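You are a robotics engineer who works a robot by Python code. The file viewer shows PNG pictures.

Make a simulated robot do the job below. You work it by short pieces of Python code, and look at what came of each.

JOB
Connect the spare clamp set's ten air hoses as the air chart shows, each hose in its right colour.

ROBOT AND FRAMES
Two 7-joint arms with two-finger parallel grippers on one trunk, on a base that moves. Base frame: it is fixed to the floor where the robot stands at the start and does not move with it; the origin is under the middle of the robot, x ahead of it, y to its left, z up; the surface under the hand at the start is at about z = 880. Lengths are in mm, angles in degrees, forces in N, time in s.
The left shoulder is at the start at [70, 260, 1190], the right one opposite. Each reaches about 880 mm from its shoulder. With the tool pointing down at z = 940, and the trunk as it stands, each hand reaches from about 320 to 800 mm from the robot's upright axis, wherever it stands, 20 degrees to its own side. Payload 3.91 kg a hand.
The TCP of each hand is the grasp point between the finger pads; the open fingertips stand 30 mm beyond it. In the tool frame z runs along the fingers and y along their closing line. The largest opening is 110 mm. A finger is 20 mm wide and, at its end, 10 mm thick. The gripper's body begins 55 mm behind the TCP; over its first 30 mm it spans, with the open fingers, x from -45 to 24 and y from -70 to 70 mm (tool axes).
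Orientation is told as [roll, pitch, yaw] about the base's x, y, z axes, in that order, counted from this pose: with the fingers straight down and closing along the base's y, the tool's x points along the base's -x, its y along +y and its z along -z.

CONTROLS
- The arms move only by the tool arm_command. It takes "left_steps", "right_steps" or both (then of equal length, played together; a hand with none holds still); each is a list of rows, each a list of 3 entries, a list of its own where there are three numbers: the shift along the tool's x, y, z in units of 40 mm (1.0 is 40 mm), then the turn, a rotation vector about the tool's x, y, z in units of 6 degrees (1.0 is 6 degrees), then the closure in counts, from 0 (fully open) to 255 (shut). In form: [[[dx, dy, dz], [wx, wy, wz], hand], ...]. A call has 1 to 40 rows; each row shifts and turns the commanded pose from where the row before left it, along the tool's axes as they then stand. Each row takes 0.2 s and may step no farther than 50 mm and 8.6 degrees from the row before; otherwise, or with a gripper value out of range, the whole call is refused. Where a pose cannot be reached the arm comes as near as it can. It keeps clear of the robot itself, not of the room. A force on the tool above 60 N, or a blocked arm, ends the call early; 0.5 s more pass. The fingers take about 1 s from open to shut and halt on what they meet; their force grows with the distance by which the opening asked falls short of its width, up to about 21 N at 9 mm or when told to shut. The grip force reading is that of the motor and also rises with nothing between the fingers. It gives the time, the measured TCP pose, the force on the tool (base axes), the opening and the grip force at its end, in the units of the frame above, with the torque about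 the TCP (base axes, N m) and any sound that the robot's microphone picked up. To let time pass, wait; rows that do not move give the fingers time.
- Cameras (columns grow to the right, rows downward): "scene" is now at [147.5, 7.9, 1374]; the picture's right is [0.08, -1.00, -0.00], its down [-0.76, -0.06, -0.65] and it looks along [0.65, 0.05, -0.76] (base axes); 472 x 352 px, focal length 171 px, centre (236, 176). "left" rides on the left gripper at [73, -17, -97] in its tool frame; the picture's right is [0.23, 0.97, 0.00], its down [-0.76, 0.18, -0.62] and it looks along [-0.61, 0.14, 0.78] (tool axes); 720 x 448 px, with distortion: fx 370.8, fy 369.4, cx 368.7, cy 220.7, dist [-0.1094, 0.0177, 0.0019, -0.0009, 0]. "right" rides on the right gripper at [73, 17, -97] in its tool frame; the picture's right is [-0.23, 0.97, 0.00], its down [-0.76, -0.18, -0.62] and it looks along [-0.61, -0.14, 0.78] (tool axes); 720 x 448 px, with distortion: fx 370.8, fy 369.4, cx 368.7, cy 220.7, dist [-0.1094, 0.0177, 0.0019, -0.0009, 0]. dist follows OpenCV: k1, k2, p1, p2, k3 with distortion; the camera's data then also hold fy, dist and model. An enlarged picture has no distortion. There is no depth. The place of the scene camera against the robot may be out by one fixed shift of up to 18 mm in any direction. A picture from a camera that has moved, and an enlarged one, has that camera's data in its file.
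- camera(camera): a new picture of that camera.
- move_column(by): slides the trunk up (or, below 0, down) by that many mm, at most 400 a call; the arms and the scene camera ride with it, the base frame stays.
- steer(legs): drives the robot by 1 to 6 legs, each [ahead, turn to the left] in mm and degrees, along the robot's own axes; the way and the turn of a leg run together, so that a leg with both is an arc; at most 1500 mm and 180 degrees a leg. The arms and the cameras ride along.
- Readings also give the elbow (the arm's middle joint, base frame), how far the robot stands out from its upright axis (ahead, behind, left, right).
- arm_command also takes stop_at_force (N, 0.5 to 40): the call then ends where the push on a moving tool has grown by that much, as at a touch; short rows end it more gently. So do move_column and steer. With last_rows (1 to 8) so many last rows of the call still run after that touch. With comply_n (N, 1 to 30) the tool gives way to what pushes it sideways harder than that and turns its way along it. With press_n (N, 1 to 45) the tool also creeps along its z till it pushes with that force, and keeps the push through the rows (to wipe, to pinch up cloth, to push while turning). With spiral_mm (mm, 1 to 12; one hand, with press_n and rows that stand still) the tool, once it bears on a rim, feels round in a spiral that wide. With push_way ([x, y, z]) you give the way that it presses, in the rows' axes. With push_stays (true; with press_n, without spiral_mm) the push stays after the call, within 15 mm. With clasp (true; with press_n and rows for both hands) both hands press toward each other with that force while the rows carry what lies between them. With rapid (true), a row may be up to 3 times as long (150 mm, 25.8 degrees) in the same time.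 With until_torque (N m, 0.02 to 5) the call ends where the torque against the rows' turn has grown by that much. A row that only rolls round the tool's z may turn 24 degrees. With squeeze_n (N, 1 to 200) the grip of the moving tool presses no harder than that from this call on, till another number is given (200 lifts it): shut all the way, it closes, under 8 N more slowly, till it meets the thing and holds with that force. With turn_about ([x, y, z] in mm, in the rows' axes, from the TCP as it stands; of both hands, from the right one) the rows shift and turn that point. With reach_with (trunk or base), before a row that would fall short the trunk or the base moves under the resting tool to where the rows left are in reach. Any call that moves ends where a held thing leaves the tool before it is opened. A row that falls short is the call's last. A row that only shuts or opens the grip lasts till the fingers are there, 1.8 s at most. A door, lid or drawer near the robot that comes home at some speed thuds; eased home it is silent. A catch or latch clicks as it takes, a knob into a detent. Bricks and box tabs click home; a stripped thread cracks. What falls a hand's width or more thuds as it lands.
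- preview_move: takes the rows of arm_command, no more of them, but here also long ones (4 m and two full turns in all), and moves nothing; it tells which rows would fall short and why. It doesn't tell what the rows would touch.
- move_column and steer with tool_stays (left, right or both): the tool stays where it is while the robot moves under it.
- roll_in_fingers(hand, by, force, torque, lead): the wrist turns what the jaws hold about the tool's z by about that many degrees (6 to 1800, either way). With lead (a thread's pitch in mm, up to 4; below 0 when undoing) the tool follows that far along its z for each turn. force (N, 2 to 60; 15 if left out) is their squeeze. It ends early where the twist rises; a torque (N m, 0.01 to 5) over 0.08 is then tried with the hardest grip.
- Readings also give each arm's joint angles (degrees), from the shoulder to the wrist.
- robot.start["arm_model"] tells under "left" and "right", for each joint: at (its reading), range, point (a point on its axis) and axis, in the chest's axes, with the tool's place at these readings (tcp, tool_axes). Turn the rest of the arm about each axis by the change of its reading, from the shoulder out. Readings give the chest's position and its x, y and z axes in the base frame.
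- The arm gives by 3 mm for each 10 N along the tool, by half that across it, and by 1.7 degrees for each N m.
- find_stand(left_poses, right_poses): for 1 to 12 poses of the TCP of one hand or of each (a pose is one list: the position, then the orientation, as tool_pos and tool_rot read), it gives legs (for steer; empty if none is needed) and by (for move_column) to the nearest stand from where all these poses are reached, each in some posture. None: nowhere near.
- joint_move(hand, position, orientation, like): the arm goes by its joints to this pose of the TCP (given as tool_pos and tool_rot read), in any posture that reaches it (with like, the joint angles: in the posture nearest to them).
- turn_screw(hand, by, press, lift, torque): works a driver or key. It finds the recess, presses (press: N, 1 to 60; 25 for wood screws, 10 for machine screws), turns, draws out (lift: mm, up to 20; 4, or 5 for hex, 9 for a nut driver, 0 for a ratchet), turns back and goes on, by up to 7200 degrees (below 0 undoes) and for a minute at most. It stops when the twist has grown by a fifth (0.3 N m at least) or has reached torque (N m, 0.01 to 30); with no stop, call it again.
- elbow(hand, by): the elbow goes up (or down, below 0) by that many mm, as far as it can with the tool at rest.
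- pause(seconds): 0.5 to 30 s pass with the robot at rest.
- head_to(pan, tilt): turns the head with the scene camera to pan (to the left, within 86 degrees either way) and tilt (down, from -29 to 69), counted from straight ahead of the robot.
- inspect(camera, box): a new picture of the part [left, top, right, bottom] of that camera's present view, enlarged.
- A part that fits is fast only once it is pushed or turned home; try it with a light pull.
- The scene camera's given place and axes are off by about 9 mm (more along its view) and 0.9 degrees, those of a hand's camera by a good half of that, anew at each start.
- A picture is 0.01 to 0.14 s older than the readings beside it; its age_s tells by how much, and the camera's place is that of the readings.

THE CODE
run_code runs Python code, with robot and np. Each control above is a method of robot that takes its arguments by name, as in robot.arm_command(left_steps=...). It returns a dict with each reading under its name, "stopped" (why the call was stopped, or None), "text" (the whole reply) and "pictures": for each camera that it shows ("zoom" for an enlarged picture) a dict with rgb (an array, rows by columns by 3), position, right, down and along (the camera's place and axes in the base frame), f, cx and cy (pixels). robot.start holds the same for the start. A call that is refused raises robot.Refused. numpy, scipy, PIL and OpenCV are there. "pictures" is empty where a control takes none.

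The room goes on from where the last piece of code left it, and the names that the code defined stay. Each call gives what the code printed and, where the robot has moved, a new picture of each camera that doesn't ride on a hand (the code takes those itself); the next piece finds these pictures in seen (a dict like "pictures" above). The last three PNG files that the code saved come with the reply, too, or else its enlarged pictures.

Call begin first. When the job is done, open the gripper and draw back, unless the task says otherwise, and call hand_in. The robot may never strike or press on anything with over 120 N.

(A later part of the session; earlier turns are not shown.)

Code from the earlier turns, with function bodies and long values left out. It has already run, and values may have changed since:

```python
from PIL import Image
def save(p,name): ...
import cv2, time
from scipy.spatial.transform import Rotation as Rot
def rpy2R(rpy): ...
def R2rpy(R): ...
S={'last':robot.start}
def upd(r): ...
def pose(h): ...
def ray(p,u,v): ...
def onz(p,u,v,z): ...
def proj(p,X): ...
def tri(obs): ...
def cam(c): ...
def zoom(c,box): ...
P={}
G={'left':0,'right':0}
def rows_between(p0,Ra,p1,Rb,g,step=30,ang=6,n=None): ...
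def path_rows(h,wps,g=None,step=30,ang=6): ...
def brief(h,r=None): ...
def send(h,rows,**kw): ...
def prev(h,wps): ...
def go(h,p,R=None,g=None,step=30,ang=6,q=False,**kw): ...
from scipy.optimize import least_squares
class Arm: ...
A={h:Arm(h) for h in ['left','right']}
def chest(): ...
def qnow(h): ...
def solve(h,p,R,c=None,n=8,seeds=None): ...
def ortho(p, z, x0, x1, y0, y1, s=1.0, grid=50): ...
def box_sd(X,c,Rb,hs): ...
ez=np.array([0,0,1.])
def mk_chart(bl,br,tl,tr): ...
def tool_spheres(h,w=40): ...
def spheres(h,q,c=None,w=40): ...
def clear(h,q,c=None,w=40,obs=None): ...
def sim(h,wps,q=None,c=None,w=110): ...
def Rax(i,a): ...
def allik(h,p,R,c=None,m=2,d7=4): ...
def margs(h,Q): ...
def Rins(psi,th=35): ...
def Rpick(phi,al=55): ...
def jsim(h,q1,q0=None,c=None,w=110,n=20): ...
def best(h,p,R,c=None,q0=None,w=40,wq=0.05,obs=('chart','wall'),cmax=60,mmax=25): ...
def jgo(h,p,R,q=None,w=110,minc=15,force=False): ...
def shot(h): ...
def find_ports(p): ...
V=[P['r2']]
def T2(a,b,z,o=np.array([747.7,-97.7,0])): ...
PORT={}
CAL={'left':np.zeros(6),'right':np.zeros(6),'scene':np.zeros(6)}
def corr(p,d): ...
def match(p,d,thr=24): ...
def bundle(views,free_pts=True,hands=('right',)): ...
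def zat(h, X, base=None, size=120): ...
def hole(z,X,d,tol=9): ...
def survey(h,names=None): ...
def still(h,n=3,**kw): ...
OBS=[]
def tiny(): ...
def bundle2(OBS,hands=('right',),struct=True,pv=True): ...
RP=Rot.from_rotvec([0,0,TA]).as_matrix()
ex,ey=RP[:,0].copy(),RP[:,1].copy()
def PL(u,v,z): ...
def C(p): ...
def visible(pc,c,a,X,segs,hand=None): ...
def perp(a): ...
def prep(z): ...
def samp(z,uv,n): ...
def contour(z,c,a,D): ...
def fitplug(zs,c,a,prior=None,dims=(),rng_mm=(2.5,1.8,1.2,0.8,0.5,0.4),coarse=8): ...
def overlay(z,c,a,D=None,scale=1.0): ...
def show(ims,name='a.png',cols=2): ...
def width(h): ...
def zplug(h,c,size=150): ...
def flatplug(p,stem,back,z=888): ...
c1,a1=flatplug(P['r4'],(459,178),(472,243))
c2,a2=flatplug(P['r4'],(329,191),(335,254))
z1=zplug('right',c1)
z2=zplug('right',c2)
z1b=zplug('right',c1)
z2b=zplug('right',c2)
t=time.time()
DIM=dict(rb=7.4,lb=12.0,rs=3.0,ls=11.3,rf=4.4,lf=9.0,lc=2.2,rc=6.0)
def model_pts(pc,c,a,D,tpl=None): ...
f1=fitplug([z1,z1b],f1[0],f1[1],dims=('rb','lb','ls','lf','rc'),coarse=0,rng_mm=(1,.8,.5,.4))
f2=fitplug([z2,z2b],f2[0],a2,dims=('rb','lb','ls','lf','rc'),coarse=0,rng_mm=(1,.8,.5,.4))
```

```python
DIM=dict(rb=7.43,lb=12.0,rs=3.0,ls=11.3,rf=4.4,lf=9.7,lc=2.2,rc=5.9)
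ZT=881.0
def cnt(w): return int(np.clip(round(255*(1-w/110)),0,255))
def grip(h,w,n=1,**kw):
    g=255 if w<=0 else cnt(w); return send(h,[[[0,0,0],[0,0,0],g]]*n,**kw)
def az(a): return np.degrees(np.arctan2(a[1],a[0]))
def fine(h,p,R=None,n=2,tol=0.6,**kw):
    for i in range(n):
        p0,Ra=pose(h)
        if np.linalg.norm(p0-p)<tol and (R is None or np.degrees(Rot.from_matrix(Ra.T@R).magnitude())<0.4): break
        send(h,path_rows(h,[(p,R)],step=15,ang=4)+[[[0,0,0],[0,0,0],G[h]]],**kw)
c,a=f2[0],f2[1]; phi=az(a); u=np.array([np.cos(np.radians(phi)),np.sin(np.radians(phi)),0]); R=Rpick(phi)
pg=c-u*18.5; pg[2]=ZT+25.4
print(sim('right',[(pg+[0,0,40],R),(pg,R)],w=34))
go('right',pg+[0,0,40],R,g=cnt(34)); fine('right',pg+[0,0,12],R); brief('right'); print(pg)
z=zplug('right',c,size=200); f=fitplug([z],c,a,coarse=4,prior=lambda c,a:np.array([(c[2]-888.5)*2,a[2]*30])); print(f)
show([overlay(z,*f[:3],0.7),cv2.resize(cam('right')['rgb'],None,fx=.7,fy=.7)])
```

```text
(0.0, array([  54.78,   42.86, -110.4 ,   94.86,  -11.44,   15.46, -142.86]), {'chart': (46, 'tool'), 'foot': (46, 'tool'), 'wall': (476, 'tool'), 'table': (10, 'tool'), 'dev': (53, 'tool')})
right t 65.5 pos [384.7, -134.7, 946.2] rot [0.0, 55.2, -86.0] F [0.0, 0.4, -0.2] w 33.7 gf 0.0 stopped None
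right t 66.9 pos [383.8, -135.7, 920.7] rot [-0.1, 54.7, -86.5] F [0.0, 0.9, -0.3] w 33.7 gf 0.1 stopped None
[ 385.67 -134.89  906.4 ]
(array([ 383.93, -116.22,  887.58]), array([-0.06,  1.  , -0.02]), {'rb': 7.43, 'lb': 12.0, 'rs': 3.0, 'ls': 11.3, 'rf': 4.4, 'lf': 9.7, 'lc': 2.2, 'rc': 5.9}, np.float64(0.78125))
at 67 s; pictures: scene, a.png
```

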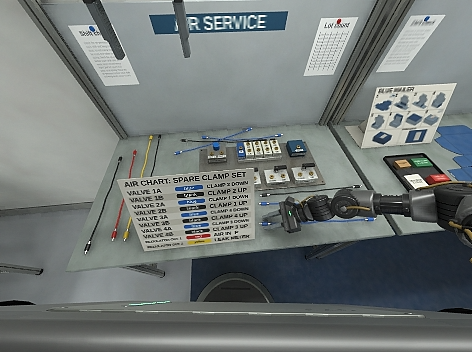

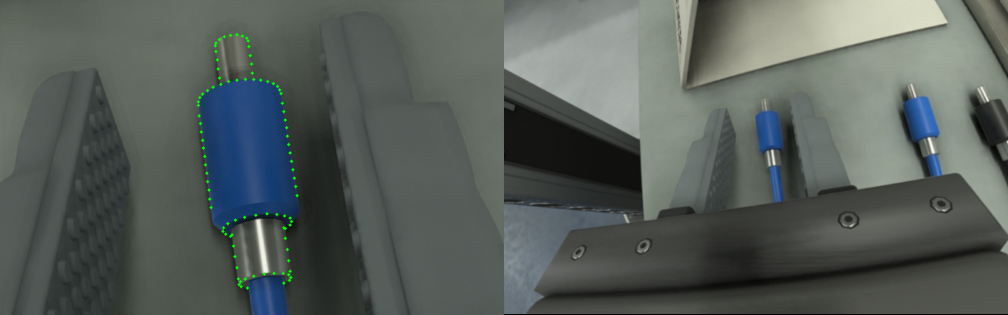

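```python
tgt=pg+[0,0,14]
def shift(h,d,n=1,extra=0,**kw):
    p,R=pose(h); row=[[float(x) for x in R.T@np.array(d,float)/n/40],[0,0,0],G[h]]
    return send(h,[row]*n+[[[0,0,0],[0,0,0],G[h]]]*extra,**kw)
for d in ([0,0,0],[0,0,0],[1,0,0],[1,0,0],[0,1,0],[0,0,-1],[0,0,-1],[0,0,3],[0,0,-3],[-2,0,0],[2,0,0]):
    p0=pose('right')[0]; r=shift('right',d,extra=2); print(d,pose('right')[0]-p0,pose('right')[0],r['right_tool_rot'],r['right_wrist_force'],r['time'],r['chest position'])
```

```text
[0, 0, 0] [ 0.1 -0.1  0. ] [ 383.9 -135.8  920.7] [-0.1, 54.7, -86.5] [-0.3, 0.2, 1.3] 67.5 [-0.9, 0.4, 1409.2]
[0, 0, 0] [-0.1  0.   0. ] [ 383.8 -135.8  920.7] [-0.1, 54.7, -86.5] [0.7, -0.3, 0.0] 68.2 [-1.0, 0.4, 1409.2]
[1, 0, 0] [ 2.4  1.1 -1.8] [ 386.2 -134.7  918.9] [-0.1, 54.7, -86.5] [-0.2, -0.7, -0.5] 68.9 [-0.9, 0.4, 1409.2]
[1, 0, 0] [ 2.4 -1.6  1.3] [ 388.6 -136.3  920.2] [-0.1, 54.7, -86.5] [0.3, 0.2, -0.5] 69.6 [-0.9, 0.4, 1409.2]
[0, 1, 0] [-0.5  2.6 -0.5] [ 388.1 -133.7  919.7] [-0.1, 54.7, -86.5] [0.4, -0.3, -0.1] 70.3 [-0.9, 0.4, 1409.2]
[0, 0, -1] [ 0.   0.  -0.3] [ 388.1 -133.7  919.4] [-0.1, 54.7, -86.5] [-0.1, -0.4, 0.5] 71.0 [-0.9, 0.4, 1409.2]
[0, 0, -1] [ 0.4  0.  -1.1] [ 388.5 -133.7  918.3] [-0.1, 54.7, -86.5] [0.0, 0.8, -0.7] 71.7 [-0.9, 0.4, 1409.2]
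[0, 0, 3] [-0.5 -0.7  2. ] [ 388.  -134.4  920.3] [-0.1, 54.7, -86.4] [-0.5, 0.4, 1.1] 72.4 [-1.0, 0.3, 1409.2]
[0, 0, -3] [ 0.9  1.2 -2.1] [ 388.9 -133.2  918.2] [-0.1, 54.7, -86.5] [0.5, -0.5, 0.0] 73.1 [-0.9, 0.4, 1409.2]
[-2, 0, 0] [-3.3 -1.6  0.3] [ 385.6 -134.8  918.5] [-0.1, 54.7, -86.4] [0.7, -1.0, -0.3] 73.8 [-1.1, 0.3, 1409.2]
[2, 0, 0] [ 1.6  0.4 -1.4] [ 387.2 -134.4  917.1] [-0.1, 54.7, -86.5] [0.8, -0.2, -0.5] 74.5 [-0.9, 0.4, 1409.2]
at 75 s; pictures: scene
```

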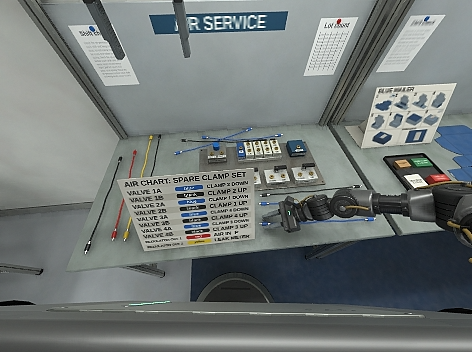

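```python
cc,aa=f[0],f[1]; tot=np.zeros(3)
for d in ([0,0,0],[-1,0,0],[-1,0,0],[0,1,0],[0,0,1],[0,0,1],[0,-1,0],[1,0,0]):
    r=shift('right',d,extra=2); tot+=d; z=zplug('right',cc,size=160); ff=fitplug([z],cc,aa,coarse=4,prior=lambda c,a:np.array([a[2]*30]))
    p,R=pose('right'); cp,cR=chest()
    print(tot,'read-cmd',p-tot,'camintool',R.T@(z['position']-p),'plug',ff[0],'true-cmd',p-ff[0]-tot,'fk-cmd',cR@A['right'].fk(qnow('right'))[0]+cp-tot)
tiny()
```

```text
[0. 0. 0.] read-cmd [ 387.2 -134.3  917.2] camintool [ 73.95  15.64 -97.02] plug [ 383.99 -116.68  886.82] true-cmd [  3.21 -17.62  30.38] fk-cmd [ 385.85 -133.49  917.81]
[-1.  0.  0.] read-cmd [ 385.7 -134.3  917.5] camintool [ 72.65  16.75 -96.6 ] plug [ 383.64 -116.97  885.96] true-cmd [  2.06 -17.33  31.54] fk-cmd [ 386.2  -133.59  918.38]
[-2.  0.  0.] read-cmd [ 387.  -133.9  917.3] camintool [ 74.59  16.33 -96.47] plug [ 384.62 -115.42  887.65] true-cmd [  2.38 -18.48  29.65] fk-cmd [ 386.36 -133.05  918.27]
[-2.  1.  0.] read-cmd [ 387.4 -134.3  916.3] camintool [ 75.19  15.89 -96.82] plug [ 384.37 -115.58  887.63] true-cmd [  3.03 -18.72  28.67] fk-cmd [ 386.08 -133.74  917.2 ]
[-2.  1.  1.] read-cmd [ 387.8 -133.2  916.6] camintool [ 73.33  15.13 -96.68] plug [ 383.88 -116.44  886.07] true-cmd [  3.92 -16.76  30.53] fk-cmd [ 386.34 -132.8   917.65]
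[-2.  1.  2.] read-cmd [ 387.5 -134.2  917.7] camintool [ 73.44  14.76 -96.63] plug [ 382.96 -116.66  887.2 ] true-cmd [  4.54 -17.54  30.5 ] fk-cmd [ 386.17 -133.99  917.62]
[-2.  0.  2.] read-cmd [ 387.5 -133.3  917.6] camintool [ 73.29  14.83 -96.74] plug [ 382.91 -116.69  887.19] true-cmd [  4.59 -16.61  30.41] fk-cmd [ 386.17 -132.99  917.62]
[-1.  0.  2.] read-cmd [ 387.8 -134.2  916.8] camintool [ 73.05  16.76 -97.95] plug [ 385.19 -117.4   887.12] true-cmd [  2.61 -16.8   29.68] fk-cmd [ 387.08 -134.04  917.48]
at 80 s; pictures: scene, t.png
```

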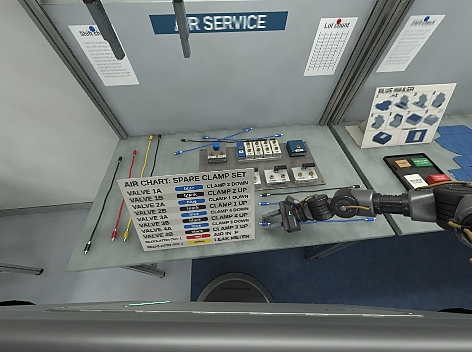

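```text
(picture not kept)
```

```python
def rawpose(h):
    r=S['last']; return np.array(r[h+'_tool_pos'],float), rpy2R(r[h+'_tool_rot'])
KF={h:dict(off=np.zeros(3),P=9.,q=None) for h in A}
def fkp(h):
    cp,cR=chest(); return cR@A[h].fk(qnow(h))[0]+cp
def upd(r):
    if 'left_tool_pos' in r:
        S['last']=r
        for h in A:
            k=KF[h]; q=qnow(h); dq=99 if k['q'] is None else np.linalg.norm(q-k['q'])
            if dq>0.05:
                k['P']+=(0.015*dq)**2+0.01; K=k['P']/(k['P']+0.6); k['off']=k['off']+K*(rawpose(h)[0]-fkp(h)-k['off']); k['P']*=1-K; k['q']=q
    return r
def pose(h): return fkp(h)+KF[h]['off'],rawpose(h)[1]
upd(S['last'])
ms=[o[0][1] for o in OBS]+V+[P['r3'],P['r4'],z1,z1b,z]
mp=np.array([m['tool'][1].T@(m['position']-m['tool'][0]) for m in ms]); mr=Rot.from_matrix([m['tool'][1].T@np.c_[m['right'],m['down'],m['along']] for m in ms])
print(mp.mean(0),mp.std(0)); Rm=mr.mean(); print(Rm.as_matrix().T,np.degrees((Rm.inv()*mr).as_rotvec()).std(0))
MOUNT={'right':(mp.mean(0),Rm.as_matrix())}
Mi=np.diag([1,-1,1.]); MOUNT['left']=(Mi@MOUNT['right'][0],Mi@MOUNT['right'][1]@np.diag([-1,1,1.]))
print(MOUNT['left'][0],MOUNT['left'][1].T)
def stamp(p,h):
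    p['hand']=h
    if h in A:
        tp,tR=pose(h); p['tool']=(tp,tR); p['position']=tp+tR@MOUNT[h][0]; p['right'],p['down'],p['along']=(tR@MOUNT[h][1]).T
    return p
def shot(h): return stamp(cam(h),h)
def zat(h,X,base=None,size=120):
    base=base or shot(h); u,v=proj(C(base),X); H,W=base['rgb'].shape[:2]
    w=size; hh=size*H/W
    if not(5<u<W-5 and 5<v<H-5): return None
    l=np.clip(u-w/2,0,W-w); t=np.clip(v-hh/2,0,H-hh)
    return stamp(zoom(h,[l,t,l+w,t+hh]),h)
def brief(h,r=None):
    r=r or S['last']
    print(h,'t',r['time'],'pos',np.round(pose(h)[0],1),'rot',r[h+'_tool_rot'],'F',r[h+'_wrist_force'],'w',r[h+'_gripper_width'],'gf',r[h+'_gripper_force'],r['stopped'] or '',[l for l in r['text'].split('\n') if 'sound' in l.lower() or 'click' in l.lower()] or '')
z=zplug('right',cc,size=160); ff=fitplug([z],cc,aa,coarse=4,prior=lambda c,a:np.array([a[2]*30])); c,a=ff[:2]; print(c,a)
pg=c-u*18.5; p=pose('right')[0]; shift('right',[pg[0]-p[0],pg[1]-p[1],0],extra=1); brief('right')
r=shift('right',[0,0,-20],n=20,stop_at_force=3); print(r['text'])
z=zplug('right',cc,size=200); ff=fitplug([z],c,a,coarse=4,prior=lambda c,a:np.array([a[2]*30])); p,R=pose('right'); print(ff[0],p,R.T@(ff[0]-p))
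show([overlay(z,*ff[:3],0.7)])
```

```text
[ 73.25  16.04 -97.68] [1.04 1.37 0.99]
[[-0.23  0.97  0.  ]
 [-0.76 -0.18 -0.62]
 [-0.61 -0.14  0.78]] [0.1  0.09 0.09]
[ 73.25 -16.04 -97.68] [[ 0.23  0.97 -0.  ]
 [-0.76  0.18 -0.62]
 [-0.61  0.14  0.78]]
[ 384.42 -117.06  886.88] [-0.06  1.   -0.01]
right t 80.8 pos [ 385.2 -134.2  920.1] rot [-0.1, 54.8, -86.4] F [-0.1, 0.4, 0.2] w 33.7 gf 0.1  
STOPPED stopped in row 18 (right hand): the force on the tool changed by as much as was asked; the commanded pose now lies on the row's line, as far along as the tool got
time: 84.8
left_tool_pos: [503.0, 155.0, 1471.6]
left_tool_rot: [-0.1, 0.0, -174.9]
left_wrist_force: [0.4, -0.3, 0.6]
left_ft_torque: [-0.02, -0.01, 0.01]
left_gripper_width: 110.1
left_gripper_force: 0.1
left_joint angles: [149.3, 9.7, -130.4, 88.8, -67.0, 58.4, -15.4]
left_elbow: [282.4, 298.8, 1721.4]
right_tool_pos: [385.9, -134.0, 905.7]
right_tool_rot: [-0.1, 54.8, -86.4]
right_wrist_force: [0.0, 0.4, 1.4]
right_ft_torque: [0.05, -0.01, 0.02]
right_gripper_width: 33.7
right_gripper_force: 0.1
right_joint angles: [54.0, 43.1, -109.1, 95.2, -12.4, 14.8, -143.2]
right_elbow: [302.2, -495.7, 1227.7]
right joints allow a turn about the tool's z of: [340.0, -40.0]
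trunk travel left (down, up): [-919.0, 21.0]
robot x, y, heading: [-1.7, -1.6, 0.0]
stands out: [603.0, 284.0, 376.0, 576.0]
chest position: [-1.0, 0.4, 1409.1]
chest axes: [[1.0, 0.0, -0.0001], [0.0, 1.0, 0.0], [0.0001, 0.0, 1.0]]
head pan, tilt: [0.1, 55.0]
stopped in row 18 (right hand): the force on the tool changed by as much as was asked; the commanded pose now lies on the row's line, as far along as the tool got
[ 384.5  -116.87  887.23] [ 385.54 -134.59  905.61] [-4.78  0.13 25.1 ]
at 85 s; pictures: scene, a.png
```

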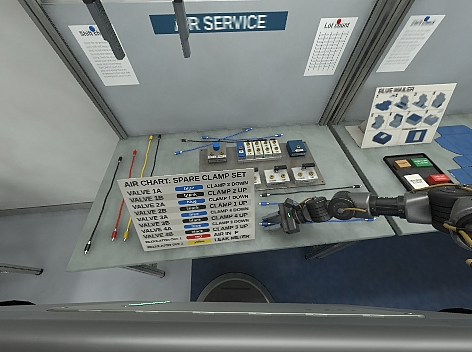

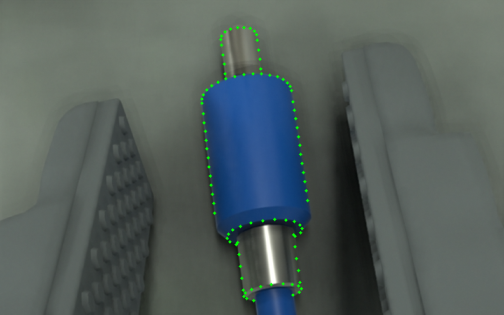

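```python
ZT=880.0
shift('right',[0,0,0.5]); grip('right',0,n=3); brief('right')
shift('right',[0,-3,40],n=4,extra=2); brief('right')
A0=np.array([np.cos(np.radians(55)),0,np.sin(np.radians(55))]); C0=np.array([-4.8,0,25.3])
HELD={}
def inhand(h,c0=None,a0=None,coarse=3):
    p,R=pose(h); c0=C0 if c0 is None else c0; a0=A0 if a0 is None else a0
    z=zplug(h,p+R@c0,size=190); z['w']=15
    f=fitplug([z],p+R@c0,R@a0,coarse=coarse,prior=lambda c,a:np.array([(R.T@a)[1]*20]))
    ct,at=R.T@(f[0]-p),R.T@f[1]; print('inhand c',ct,'a',at,'angle',round(np.degrees(np.arctan2(at[2],at[0])),1),'good',round(f[3],2))
    HELD[h]=(ct,at); return overlay(z,*f[:3],0.7)
im=inhand('right'); s=zoom('scene',[250,180,340,247])
show([im,s['rgb']])
```

```text
right t 86.3 pos [ 386.1 -134.8  905.3] rot [-0.1, 54.8, -86.4] F [-0.5, -0.3, 1.7] w 13.9 gf 20.8  
right t 87.6 pos [ 385.2 -137.5  946. ] rot [-0.1, 54.8, -86.4] F [0.7, -0.6, 0.1] w 13.8 gf 20.4  
inhand c [-5.08 -1.27 26.05] a [ 0.59 -0.    0.81] angle 54.1 good 0.8
at 88 s; pictures: scene, a.png
```

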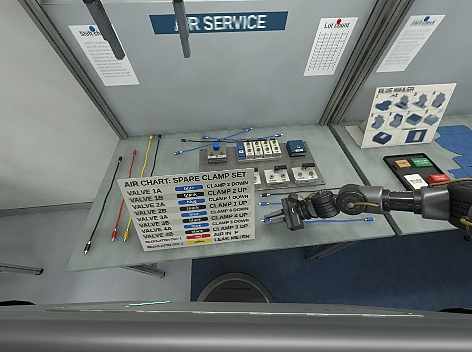

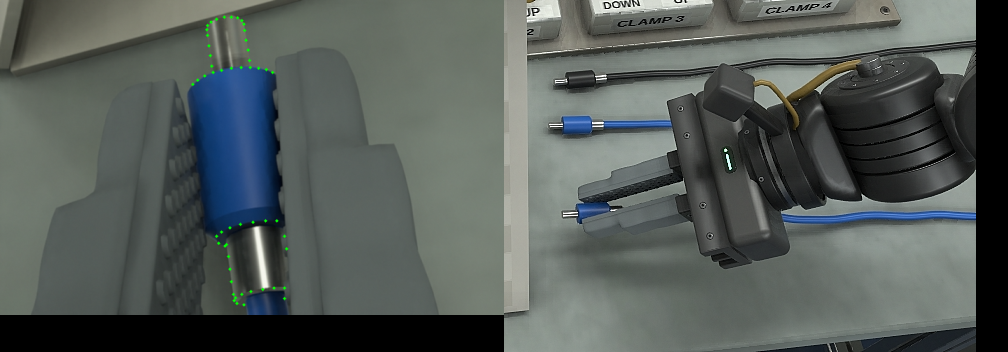

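```python
for h,sg in (('right',1),('left',-1)): MOUNT[h]=(np.array([73.2,17.0*sg,-97.4]),MOUNT[h][1])
im=inhand('right')
def insR(h,psi,held=None):
    ct,at=held or HELD.get(h,(C0,A0)); th=90-np.degrees(np.arctan2(at[2],at[0])); return Rins(psi,th)
def insP(h,port,psi,gap,held=None):
    ct,at=held or HELD.get(h,(C0,A0)); R=insR(h,psi,held); tip=ct+at*24
    return PORT[port]+[0,0,gap]-R@tip,R
def jpath(h,q1,q0=None,n=7):
    q0=qnow(h) if q0 is None else q0; cp,cR=chest()
    return np.array([cR@A[h].fk(q0+(q1-q0)*t)[0]+cp for t in np.linspace(0,1,n)])
for psi in (-90,-60,-45,-30,0,30):
    p,R=insP('right','C4D',psi,10); q=best('right',p,R,q0=qnow('right'),wq=0.1)
    if q is not None: print(psi,p,np.round(q),clear('right',q))
    print('   rows',sim('right',[([450,-220,1080],Rpick(93,40)),(p+[0,0,100],R),(p,R)],w=15))
tiny()
```

```text
inhand c [-5.24 -0.33 26.57] a [ 0.59 -0.    0.81] angle 54.0 good 0.82
-90 [ 607.59 -270.85  986.22] [  82.   -4. -140.   45.  -77.    7. -126.] {'chart': (84, 'fore'), 'foot': (156, 'tool'), 'wall': (316, 'tool'), 'table': (87, 'tool'), 'dev': (27, 'tool')}
   rows (0.1, array([  82.33,   -4.45, -142.17,   45.51,  -76.2 ,    8.3 , -124.87]), {'chart': (64, 'tool'), 'foot': (90, 'tool'), 'wall': (316, 'tool'), 'table': (72, 'tool'), 'dev': (27, 'tool')})
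-60 [ 597.63 -273.34  986.22] [  88.    7. -136.   76.  -69.  -18. -134.] {'chart': (67, 'wrist'), 'foot': (142, 'tool'), 'wall': (345, 'tool'), 'table': (87, 'tool'), 'dev': (27, 'tool')}
   rows (0.0, array([  86.37,    7.87, -132.84,   75.35,  -71.4 ,  -20.26, -135.49]), {'chart': (64, 'tool'), 'foot': (90, 'tool'), 'wall': (346, 'tool'), 'table': (72, 'tool'), 'dev': (27, 'tool')})
-45 [ 593.46 -276.42  986.22] [  85.   16. -126.   85.  -70.  -34. -150.] {'chart': (85, 'wrist'), 'foot': (153, 'tool'), 'wall': (362, 'tool'), 'table': (87, 'tool'), 'dev': (27, 'tool')}
   rows (0.0, array([  87.2 ,   13.8 , -131.82,   85.39,  -66.04,  -30.92, -147.1 ]), {'chart': (64, 'tool'), 'foot': (90, 'tool'), 'wall': (362, 'tool'), 'table': (72, 'tool'), 'dev': (27, 'tool')})
-30 [ 590.24 -280.47  986.22] [ 26.  18. -45.  93.  57. -86.  14.] {'chart': (95, 'wrist'), 'foot': (170, 'tool'), 'wall': (379, 'tool'), 'table': (87, 'tool'), 'dev': (27, 'tool')}
   rows (0.0, array([  87.3 ,   21.17, -130.58,   93.  ,  -56.98,  -39.64, -165.63]), {'chart': (64, 'tool'), 'foot': (90, 'tool'), 'wall': (380, 'tool'), 'table': (72, 'tool'), 'dev': (27, 'tool')})
0 [ 587.41 -290.35  986.22] [ 13.   3.   8. 100. -25. -77.  18.] {'chart': (177, 'tool'), 'foot': (218, 'tool'), 'wall': (395, 'tool'), 'table': (87, 'tool'), 'dev': (27, 'tool')}
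   rows (60.3, array([  93.34,   15.36, -146.  ,  102.66,  -47.3 ,  -47.02, -171.  ]), {'chart': (64, 'tool'), 'foot': (90, 'tool'), 'wall': (406, 'tool'), 'table': (72, 'tool'), 'dev': (35, 'tool')})
30 [ 589.89 -300.31  986.22] [ 42.  48. -55.  92. -46. -26.  74.] {'chart': (208, 'tool'), 'foot': (228, 'tool'), 'wall': (385, 'tool'), 'table': (87, 'tool'), 'dev': (27, 'tool')}
   rows (138.7, array([  89.71,   12.44, -146.  ,  111.16,  -63.56,  -65.01, -171.  ]), {'chart': (64, 'tool'), 'foot': (90, 'tool'), 'wall': (421, 'tool'), 'table': (72, 'tool'), 'dev': (48, 'tool')})
at 88 s; pictures: t.png
```

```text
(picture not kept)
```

```python
def sz(box=[230,110,430,260]): return zoom('scene',box)['rgb']
p,R=insP('right','C4D',-45,10); ims=[]
go('right',[440,-200,1080],Rpick(93,40),step=20,ang=4); ims.append(sz())
go('right',[520,-240,1110],rpy2R([0,0,-66]),step=20,ang=4); ims.append(sz())
go('right',p+[0,0,100],R,step=20,ang=4); ims.append(sz()); print(qnow('right'))
ims.append(inhand('right'))
show(ims)
```

```text
right t 89.7 pos [ 440.2 -201.4 1080. ] rot [-0.1, 40.0, -87.0] F [-0.4, 0.5, -0.5] w 13.8 gf 20.9  
right t 92.6 pos [ 519.8 -239.9 1110.5] rot [0.2, -0.1, -66.0] F [0.2, 0.5, 0.2] w 13.8 gf 21.1  
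right t 95.3 pos [ 593.5 -276.2 1085.1] rot [-0.1, -36.1, -44.9] F [0.6, -0.2, 0.8] w 13.8 gf 20.6  
[  99.4   15.8 -129.7   97.2  -73.9  -24.6 -141.3]
inhand c [-5.01 -0.24 26.05] a [0.62 0.01 0.78] angle 51.4 good 0.84
at 95 s; pictures: scene, a.png
```

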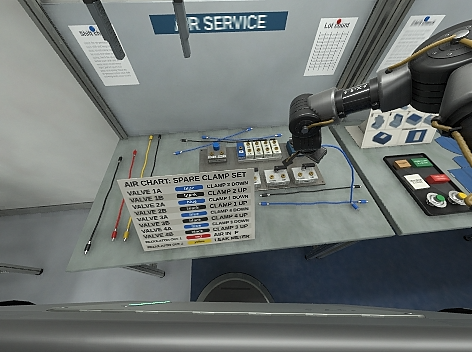

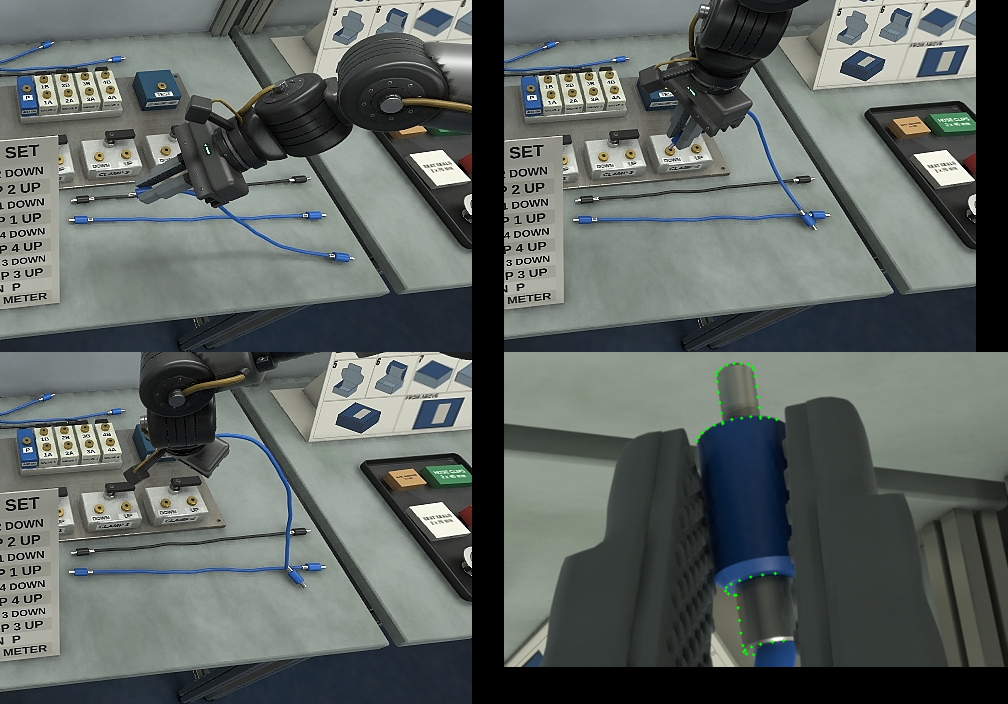

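```python
p,R=insP('right','C4D',-45,8)
go('right',p+[0,0,20],R,step=15,q=True); go('right',p,R,step=7,q=True); still('right',2); brief('right')
im=inhand('right')
def portview(h,port):
    p,R=pose(h); ct,at=HELD[h]; tip=p+R@(ct+at*24)
    z=zat(h,(PORT[port]*2+tip)/3,size=140); pc=C(z); im=np.asarray(z['rgb']).copy()
    th=np.linspace(0,2*np.pi,40,endpoint=False); cir=np.c_[np.cos(th),np.sin(th),0*th]
    for r_ in (3.5,9.5):
        for u,v in proj(pc,PORT[port]+r_*cir): cv2.circle(im,(int(u),int(v)),1,(255,0,0),-1)
    for u,v in proj(pc,tip+3*cir[::2]+[0,0,.7]): cv2.circle(im,(int(u),int(v)),1,(0,255,0),-1)
    return z,im,tip
z,im2,tip=portview('right','C4D'); print(tip-PORT['C4D'],hole(z,PORT['C4D'],CAL['right']),proj(C(z),PORT['C4D']))
sc=shot('scene'); s=zat('scene',PORT['C4D'],sc,size=78)
show([im,im2,s['rgb'],sz()])
```

```text
right t 99.5 pos [ 592.9 -276.6  983.4] rot [0.4, -38.7, -45.4] F [1.1, -0.2, -0.5] w 13.8 gf 20.7  
inhand c [-4.99 -0.17 26.03] a [0.62 0.01 0.78] angle 51.3 good 0.75
[0.1  0.03 8.45] (np.float64(359.03437383872165), np.float64(204.29747305834263), np.float64(0.5233254168452995)) [356.58 198.64]
at 100 s; pictures: scene, a.png
```

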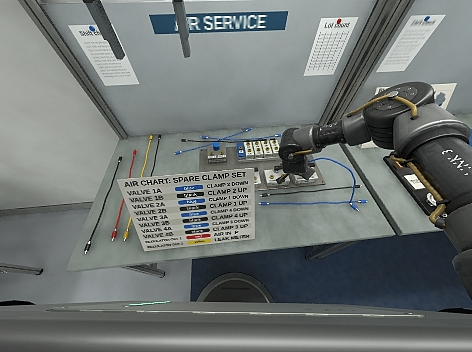

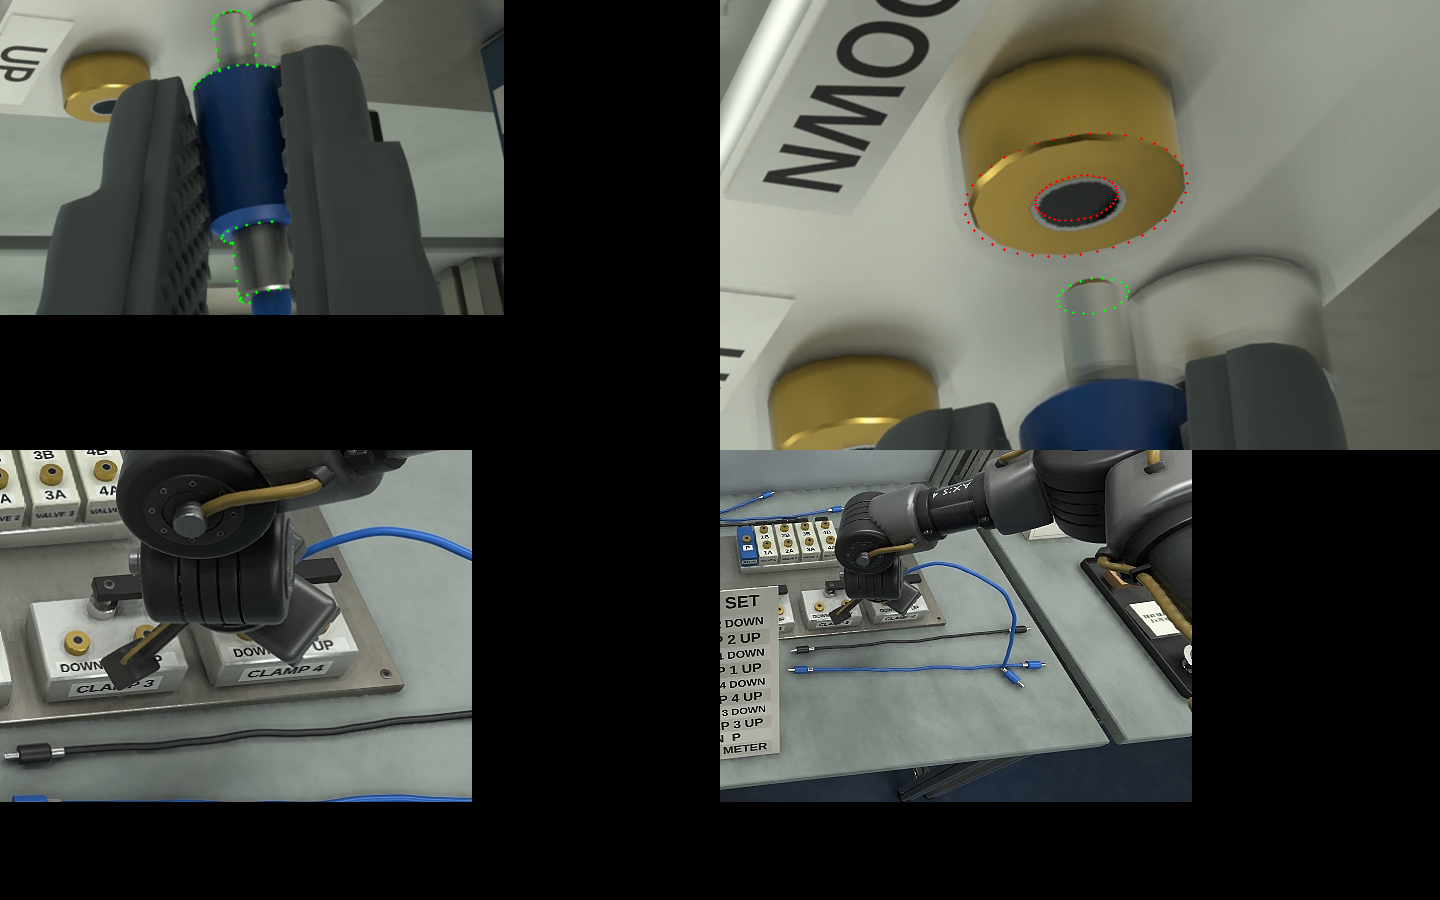

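```python
def depth(h,port):
    p,R=pose(h); ct,at=HELD[h]; return p+R@(ct+at*24)-PORT[port]
shift('right',[0,0,-6],n=3); 
r=shift('right',[0,0,-16],n=16,stop_at_force=6); brief('right'); print(depth('right','C4D'))
print(r['text'].split('\n')[-3:])
im=inhand('right'); z,im2,tip=portview('right','C4D'); show([im,cv2.resize(im2,None,fx=.7,fy=.7)])
```

```text
STOPPED stopped in row 13 (right hand): the force on the tool changed by as much as was asked; the commanded pose now lies on the row's line, as far along as the tool got
right t 103.7 pos [ 593.3 -277.8  967. ] rot [0.3, -39.3, -45.4] F [0.5, -1.9, 0.6] w 13.8 gf 21.7 stopped in row 13 (right hand): the force on the tool changed by as much as was asked; the commanded pose now lies on the row's line, as far along as the tool got 
[ 0.76 -1.55 -7.81]
['chest axes: [[1.0, 0.0, 0.0], [0.0, 1.0, 0.0003], [0.0, -0.0003, 1.0]]', 'head pan, tilt: [0.1, 55.0]', "stopped in row 13 (right hand): the force on the tool changed by as much as was asked; the commanded pose now lies on the row's line, as far along as the tool got"]
inhand c [-1.6   0.68 19.28] a [ 0.48 -0.02  0.88] angle 61.2 good 0.6
at 104 s; pictures: scene, a.png
```

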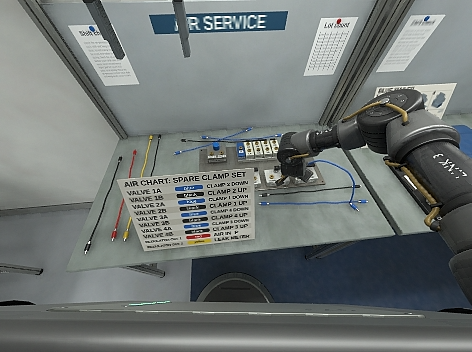

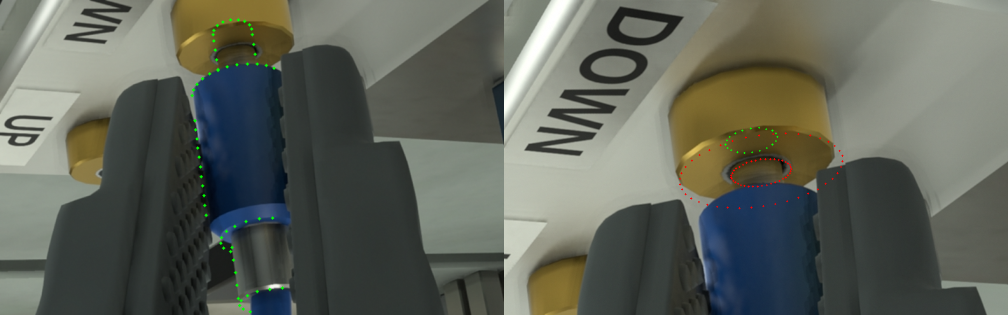

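```python
HELD['right']=(np.array([-4.99,-0.17,26.03]),np.array([0.625,0,0.781]))
for i in range(8):
    r=shift('right',[0,0,-1.5],extra=1,stop_at_force=18) ; print(np.round(depth('right','C4D'),1),r['right_wrist_force'],r['right_ft_torque'],[l for l in r['text'].split('\n') if not any(l.startswith(k) for k in ('left','right','time','trunk','robot','stands','chest','head'))])
    if r['stopped'] or r['right_wrist_force'][2]>18 or depth('right','C4D')[2]<-13: break
z,im2,tip=portview('right','C4D'); show([im2])
```

```text
[ 0.3 -2.6 -8.3] [2.4, -3.6, 2.2] [-0.11, -0.12, 0.0] []
[ 1.6 -0.2 -6.8] [0.8, -2.4, 6.4] [-0.18, -0.09, -0.04] []
[ 1.2 -0.7 -7.7] [0.9, -2.9, 7.4] [-0.22, -0.15, -0.04] []
[ 0.8 -0.9 -9.5] [-0.5, -3.1, 9.7] [-0.23, -0.15, -0.06] []
[ 0.8 -0.9 -9.9] [1.4, -3.6, 13.7] [-0.26, -0.19, -0.06] []
[  0.6  -1.5 -12.3] [0.0, -3.6, 11.1] [-0.23, -0.11, -0.04] []
[  0.5  -1.6 -13.9] [0.0, -5.6, 12.5] [-0.28, -0.11, -0.1] ['heard: snap']
at 108 s; pictures: scene, a.png
```

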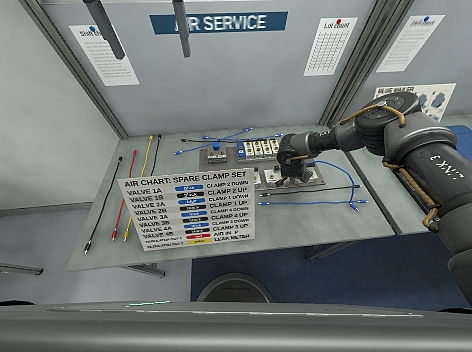

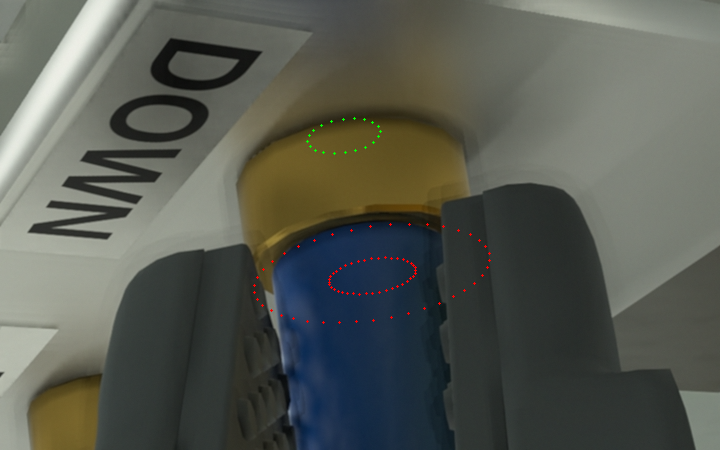

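```python
def heard(r): return [l for l in r['text'].split('\n') if l.startswith('heard')]
for i in range(8):
    r=shift('right',[0,0,1.5],extra=2); print(np.round(depth('right','C4D'),1),r['right_wrist_force'],heard(r))
    if r['right_wrist_force'][2]<-4.5: break
z,im2,tip=portview('right','C4D')
shift('right',[0,0,-2],extra=1); grip('right',30,n=2); brief('right')
p,R=pose('right'); b=-R[:,2]
shift('right',b*40,n=4); shift('right',b*40+[0,0,60],n=4,extra=1); brief('right')
show([cv2.resize(im2,None,fx=.6,fy=.6),sz()])
```

```text
[  1.3  -2.  -13.1] [1.5, -4.8, 7.8] []
[  1.4  -2.3 -13.2] [2.1, -5.5, 4.7] []
[  1.5  -2.6 -13.1] [1.3, -4.8, 2.2] []
[  0.6  -1.2 -13. ] [2.5, -4.6, -2.0] []
[  0.6  -2.  -12.7] [2.5, -4.5, -5.2] []
right t 113.3 pos [ 594.6 -278.1  961.3] rot [0.0, -38.6, -45.0] F [0.2, 0.3, 0.1] w 30.3 gf 0.2  
right t 116.2 pos [ 557.8 -241.7 1084.6] rot [0.0, -38.7, -44.9] F [-0.6, -0.4, 1.2] w 30.3 gf 0.1
at 116 s; pictures: scene, a.png
```

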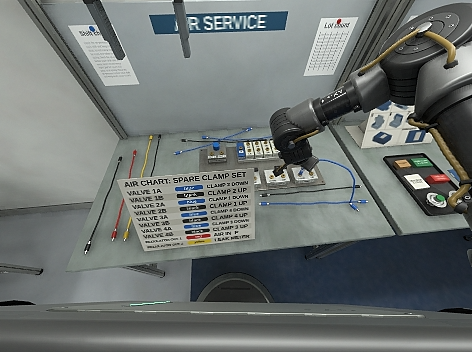

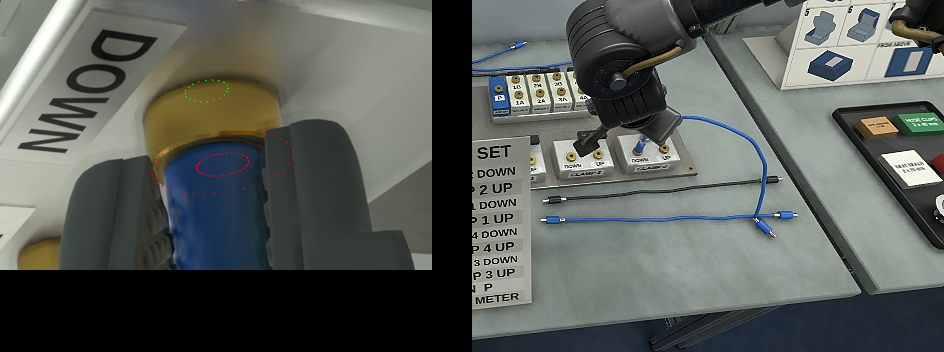

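```python
def szp(box=[230,110,430,260]): return stamp(zoom('scene',box),'scene')
zs=szp([310,170,390,230]); ortho(zs,887,380,680,-650,-350,s=2).save('a.png')
for phi in (-150,-135,-120,-105):
    for al in (45,55):
        u=np.array([np.cos(np.radians(phi)),np.sin(np.radians(phi)),0]); p=np.array([455,-530,906])-18*u
        Q=allik('right',p,Rpick(phi,al)); q=best('right',p,Rpick(phi,al),q0=qnow('right'))
        print(phi,al,len(Q),None if q is None else (np.round(q),clear('right',q)))
```

```text
-150 45 27 (array([  45.,   16.,  -30.,   18.,   52., -103.,  -86.]), {'chart': (246, 'upper'), 'foot': (316, 'wrist'), 'wall': (378, 'wrist'), 'table': (8, 'tool'), 'dev': (44, 'tool')})
-150 55 7 (array([  48.,   20.,  -22.,   16.,  -14., -106.,  -26.]), {'chart': (271, 'upper'), 'foot': (355, 'upper'), 'wall': (359, 'wrist'), 'table': (9, 'tool'), 'dev': (28, 'tool')})
-135 45 29 (array([  45.,   23.,  -11.,   24.,  -75., -104.,   18.]), {'chart': (302, 'upper'), 'foot': (345, 'wrist'), 'wall': (399, 'wrist'), 'table': (8, 'tool'), 'dev': (42, 'tool')})
-135 55 20 (array([  48.,   21.,  -24.,   16.,  -57., -103.,    6.]), {'chart': (279, 'upper'), 'foot': (324, 'wrist'), 'wall': (383, 'wrist'), 'table': (9, 'tool'), 'dev': (19, 'tool')})
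-120 45 33 (array([  70.,   22., -136.,   48.,  -78.,   -0.,   66.]), {'chart': (252, 'fore'), 'foot': (307, 'wrist'), 'wall': (396, 'wrist'), 'table': (8, 'tool'), 'dev': (41, 'tool')})
-120 55 20 (array([ 69.,  -9., 132.,  61.,   5.,  45., 134.]), {'chart': (134, 'upper'), 'foot': (285, 'wrist'), 'wall': (416, 'wrist'), 'table': (9, 'tool'), 'dev': (30, 'wrist')})
-105 45 45 (array([  19.,   34.,  -31.,   78.,    3., -106.,  -62.]), {'chart': (274, 'wrist'), 'foot': (303, 'wrist'), 'wall': (464, 'wrist'), 'table': (8, 'tool'), 'dev': (38, 'tool')})
-105 55 35 (array([  24.,   35.,  -44.,   73.,    1., -109.,  -54.]), {'chart': (257, 'wrist'), 'foot': (274, 'wrist'), 'wall': (456, 'wrist'), 'table': (9, 'tool'), 'dev': (31, 'tool')})
at 116 s; pictures: a.png
```

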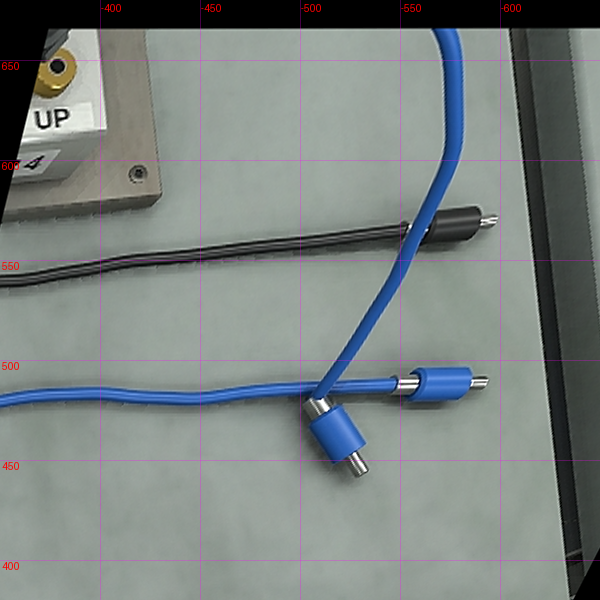

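```python
def calscene(names):
    base=shot('scene'); ob=[]
    for k in names:
        z=zat('scene',PORT[k],base,size=70)
        if z is None: continue
        c=hole(z,PORT[k],CAL['scene'],tol=22)
        if c: ob.append((k,z,c[0],c[1]))
    def res(x): return np.r_[np.ravel([proj(corr(z,x),PORT[k])-[u,v] for k,z,u,v in ob]),x[:3]/6,x[3:]/0.6]
    s=least_squares(res,CAL['scene'],loss='soft_l1'); print([o[0] for o in ob],s.x,np.abs(s.fun[:-6]).max()); CAL['scene']=s.x
calscene(['O1','O2','P','1A','1B','2A','2B','C2U','C3D','C3U'])
zs=szp([320,185,390,237]); uv=lambda x,y:proj(zs,[x,y,887])
c,a=flatplug(zs,uv(443,-532),uv(481,-508)); f=fitplug([zs],c,a,coarse=3,prior=lambda c,a:np.array([(c[2]-888)*1,a[2]*8])); print(f[0],f[1],az(f[1]))
def pickpose(c,a,al,flip=False,zt=None):
    phi=az(a); u=np.array([np.cos(np.radians(phi)),np.sin(np.radians(phi)),0]); r=np.radians(abs(al))
    R=Rpick(phi+180,-al) if flip else Rpick(phi,al)
    s0=30*np.sin(r)-10*np.cos(r); hh=7.0
    lo=s0-hh*np.tan(r); hi=min(s0+hh/max(np.tan(r),1e-3),s0+20/np.cos(r)-hh*np.tan(r))
    sc=np.sign(al)*(lo+hi)/2+1.5
    p=np.array(c)-u*sc; p[2]=(c[2]-7.3 if zt is None else zt)+30*np.cos(r)+10*np.sin(r)+0.3
    return p,R
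cB,aB=f[:2]
for flip in (0,1):
  for al in (0,15):
    p,R=pickpose(cB,aB,al,flip,ZT); q=best('right',p,R,q0=qnow('right'))
    if q is not None: print(flip,al,p,R2rpy(R),np.round(q),sim('right',[(p+[0,0,150],R),(p,R)]))
show([overlay(zs,*f[:3])])
```

```text
['O1', 'O2', 'P', '1A', '1B', '2A', '2B', 'C3D', 'C3U'] [-0.72  0.5   6.1  -0.18 -0.33 -0.67] 0.47889469231174076
[ 466.43 -508.36  890.17] [-0.82 -0.57 -0.01] -144.91765359307584
0 0 [ 467.65 -507.5   910.3 ] [ 0.    0.   35.08] [  66.   57. -101.   76.  -57.   -6.   74.] (199.0, array([  75.4 ,   28.37, -146.  ,  115.14,  -83.  ,  -63.17, -171.  ]), {'chart': (84, 'tool'), 'foot': (224, 'tool'), 'wall': (388, 'tool'), 'table': (1, 'tool'), 'dev': (110, 'tool')})
0 15 [ 473.04 -503.71  911.87] [ 0.   15.   35.08] [  76.   43. -122.   66.  -63.    4.   82.] (213.5, array([  77.17,   24.76, -146.  ,  114.17,  -83.  ,  -51.01, -171.  ]), {'chart': (82, 'tool'), 'foot': (225, 'tool'), 'wall': (387, 'tool'), 'table': (1, 'tool'), 'dev': (107, 'tool')})
1 0 [ 467.65 -507.5   910.3 ] [   0.      0.   -144.92] [  72.   56. -113.   77.  -51.   -2. -102.] (0.0, array([  80.22,   53.16, -129.05,   79.08,  -42.81,    2.15,  -96.09]), {'chart': (70, 'tool'), 'foot': (218, 'tool'), 'wall': (379, 'tool'), 'table': (9, 'tool'), 'dev': (80, 'tool')})
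1 15 [ 473.04 -503.71  911.87] [   0.    -15.   -144.92] [  76.   43. -122.   66.  -63.    4.  -98.] (0.0, array([  79.63,   41.37, -130.8 ,   67.7 ,  -57.54,    8.01,  -94.13]), {'chart': (69, 'tool'), 'foot': (216, 'tool'), 'wall': (379, 'tool'), 'table': (11, 'tool'), 'dev': (46, 'tool')})
at 116 s; pictures: a.png
```

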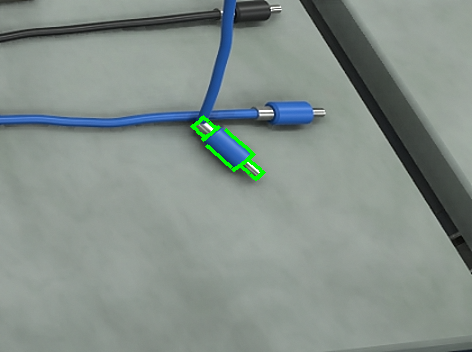

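```python
def overlay(z,c,a,D=None,scale=1.0):
    im=np.asarray(z['rgb']).copy(); pc,tpl,uv,n,s=contour(z,c,a,D or DIM)
    for u,v in uv: cv2.circle(im,(int(u),int(v)),2 if s>6 else (1 if s>3.5 else 0),(0,255,0),-1)
    return cv2.resize(im,None,fx=scale,fy=scale,interpolation=cv2.INTER_AREA) if scale!=1 else im
def sm(p,s=0.7): return cv2.resize(p['rgb'] if isinstance(p,dict) else p,None,fx=s,fy=s,interpolation=cv2.INTER_AREA)
def cgo(h,wps,minc=5,w=40,step=25,ang=6,g=None,skip=(),**kw):
    e,q,c=sim(h,wps,w=w)
    if e>2 or min(v[0] for k,v in c.items() if k not in skip)<minc: raise Exception(f'bad path {e} {np.round(q)} {c}')
    r=send(h,path_rows(h,wps,g,step,ang)+[[[0,0,0],[0,0,0],G[h] if g is None else g]],**kw); brief(h)
    err=np.linalg.norm(pose(h)[0]-np.array(wps[-1][0]))
    if err>5 or r['stopped']: raise Exception(f'fell short {err} {r["text"][-400:]}')
    return r
p,R=pickpose(cB,aB,0,1,ZT)
cgo('right',[([520,-300,1170],None),(p+[0,0,230],R),(p+[0,0,50],R)],g=cnt(32))
z=zplug('right',cB,size=200); f=fitplug([z,zs],cB,aB,coarse=5); print(f[0],f[1],az(f[1]),f[3])
show([overlay(z,*f[:3],.7),sm(shot('right'))])
```

```text
right t 122.9 pos [ 467.7 -505.9  958.1] rot [-0.4, 0.2, -144.8] F [-0.5, -0.2, 1.1] w 31.4 gf 0.1  
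[ 467.71 -510.24  887.28] [-0.83 -0.56 -0.01] -145.68369611302197 0.775609756097561
at 123 s; pictures: scene, a.png
```

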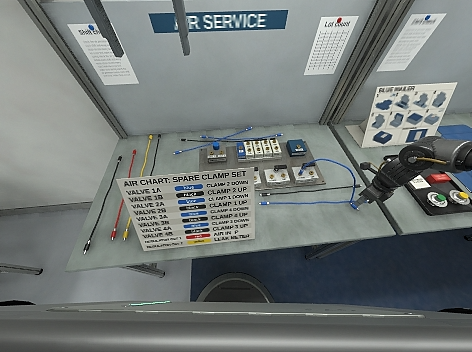

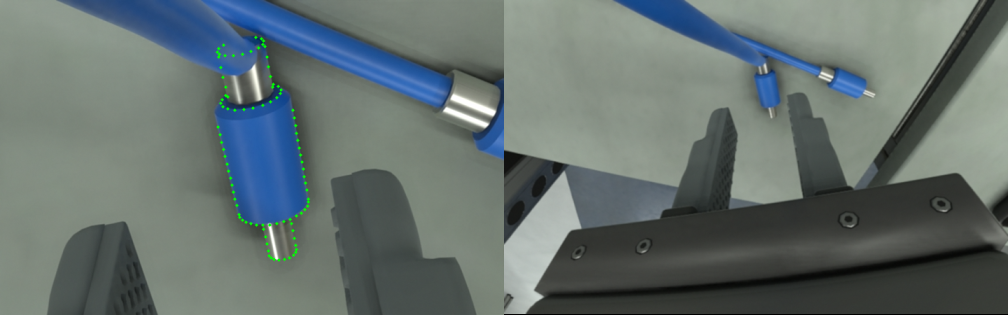

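```python
def touch(h,dz,f=3,n=None):
    r=shift(h,[0,0,-dz],n=n or max(1,int(dz/1.5)),stop_at_force=f); return r
_send=send
def send(h,rows,**kw):
    r=None
    for i in range(0,len(rows),40):
        r=upd(robot.arm_command(**{h+'_steps':rows[i:i+40]},**kw))
        if heard(r): print('  ',heard(r))
        if r['stopped']:
            if 'as much as was asked' not in r['stopped']: print('STOPPED',r['stopped'])
            break
    G[h]=rows[-1][2]
    return r
def brief(h,r=None):
    r=r or S['last']
    print(h,'t',r['time'],'pos',np.round(pose(h)[0],1),'rot',r[h+'_tool_rot'],'F',r[h+'_wrist_force'],'w',r[h+'_gripper_width'],'gf',r[h+'_gripper_force'],'STOP' if r['stopped'] else '')
cB,aB=f[:2]; p,R=pickpose(cB+aB*7,aB,0,1,ZT)
cgo('right',[(p+[0,0,12],R)],g=cnt(26),step=12,skip=('table',)); touch('right',11); brief('right')
grip('right',0,n=2); brief('right')
shift('right',[0,0,12],n=2)
R2=Rpick(-100+180,0) if 0 else Rot.from_euler('z',45,degrees=True).as_matrix()@R
cgo('right',[([430,-570,922],R2)],skip=('table',),step=12,ang=5)
show([sz(),sm(shot('right'))])
```

```text
right t 124.2 pos [ 462.2 -514.9  923.4] rot [0.1, 0.4, -145.8] F [0.0, -0.2, 0.4] w 25.7 gf 0.0 
right t 125.9 pos [ 463.4 -513.9  911.9] rot [0.1, 0.4, -145.8] F [0.5, 0.9, 0.7] w 25.7 gf 0.1 
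right t 126.9 pos [ 462.8 -513.5  912. ] rot [0.1, 0.4, -145.8] F [-0.8, -1.4, 0.5] w 13.6 gf 21.2 
right t 130.4 pos [ 429.2 -569.6  922.2] rot [-0.1, -0.2, -100.9] F [-0.6, -0.1, -0.2] w 13.6 gf 21.1
at 130 s; pictures: scene, a.png
```

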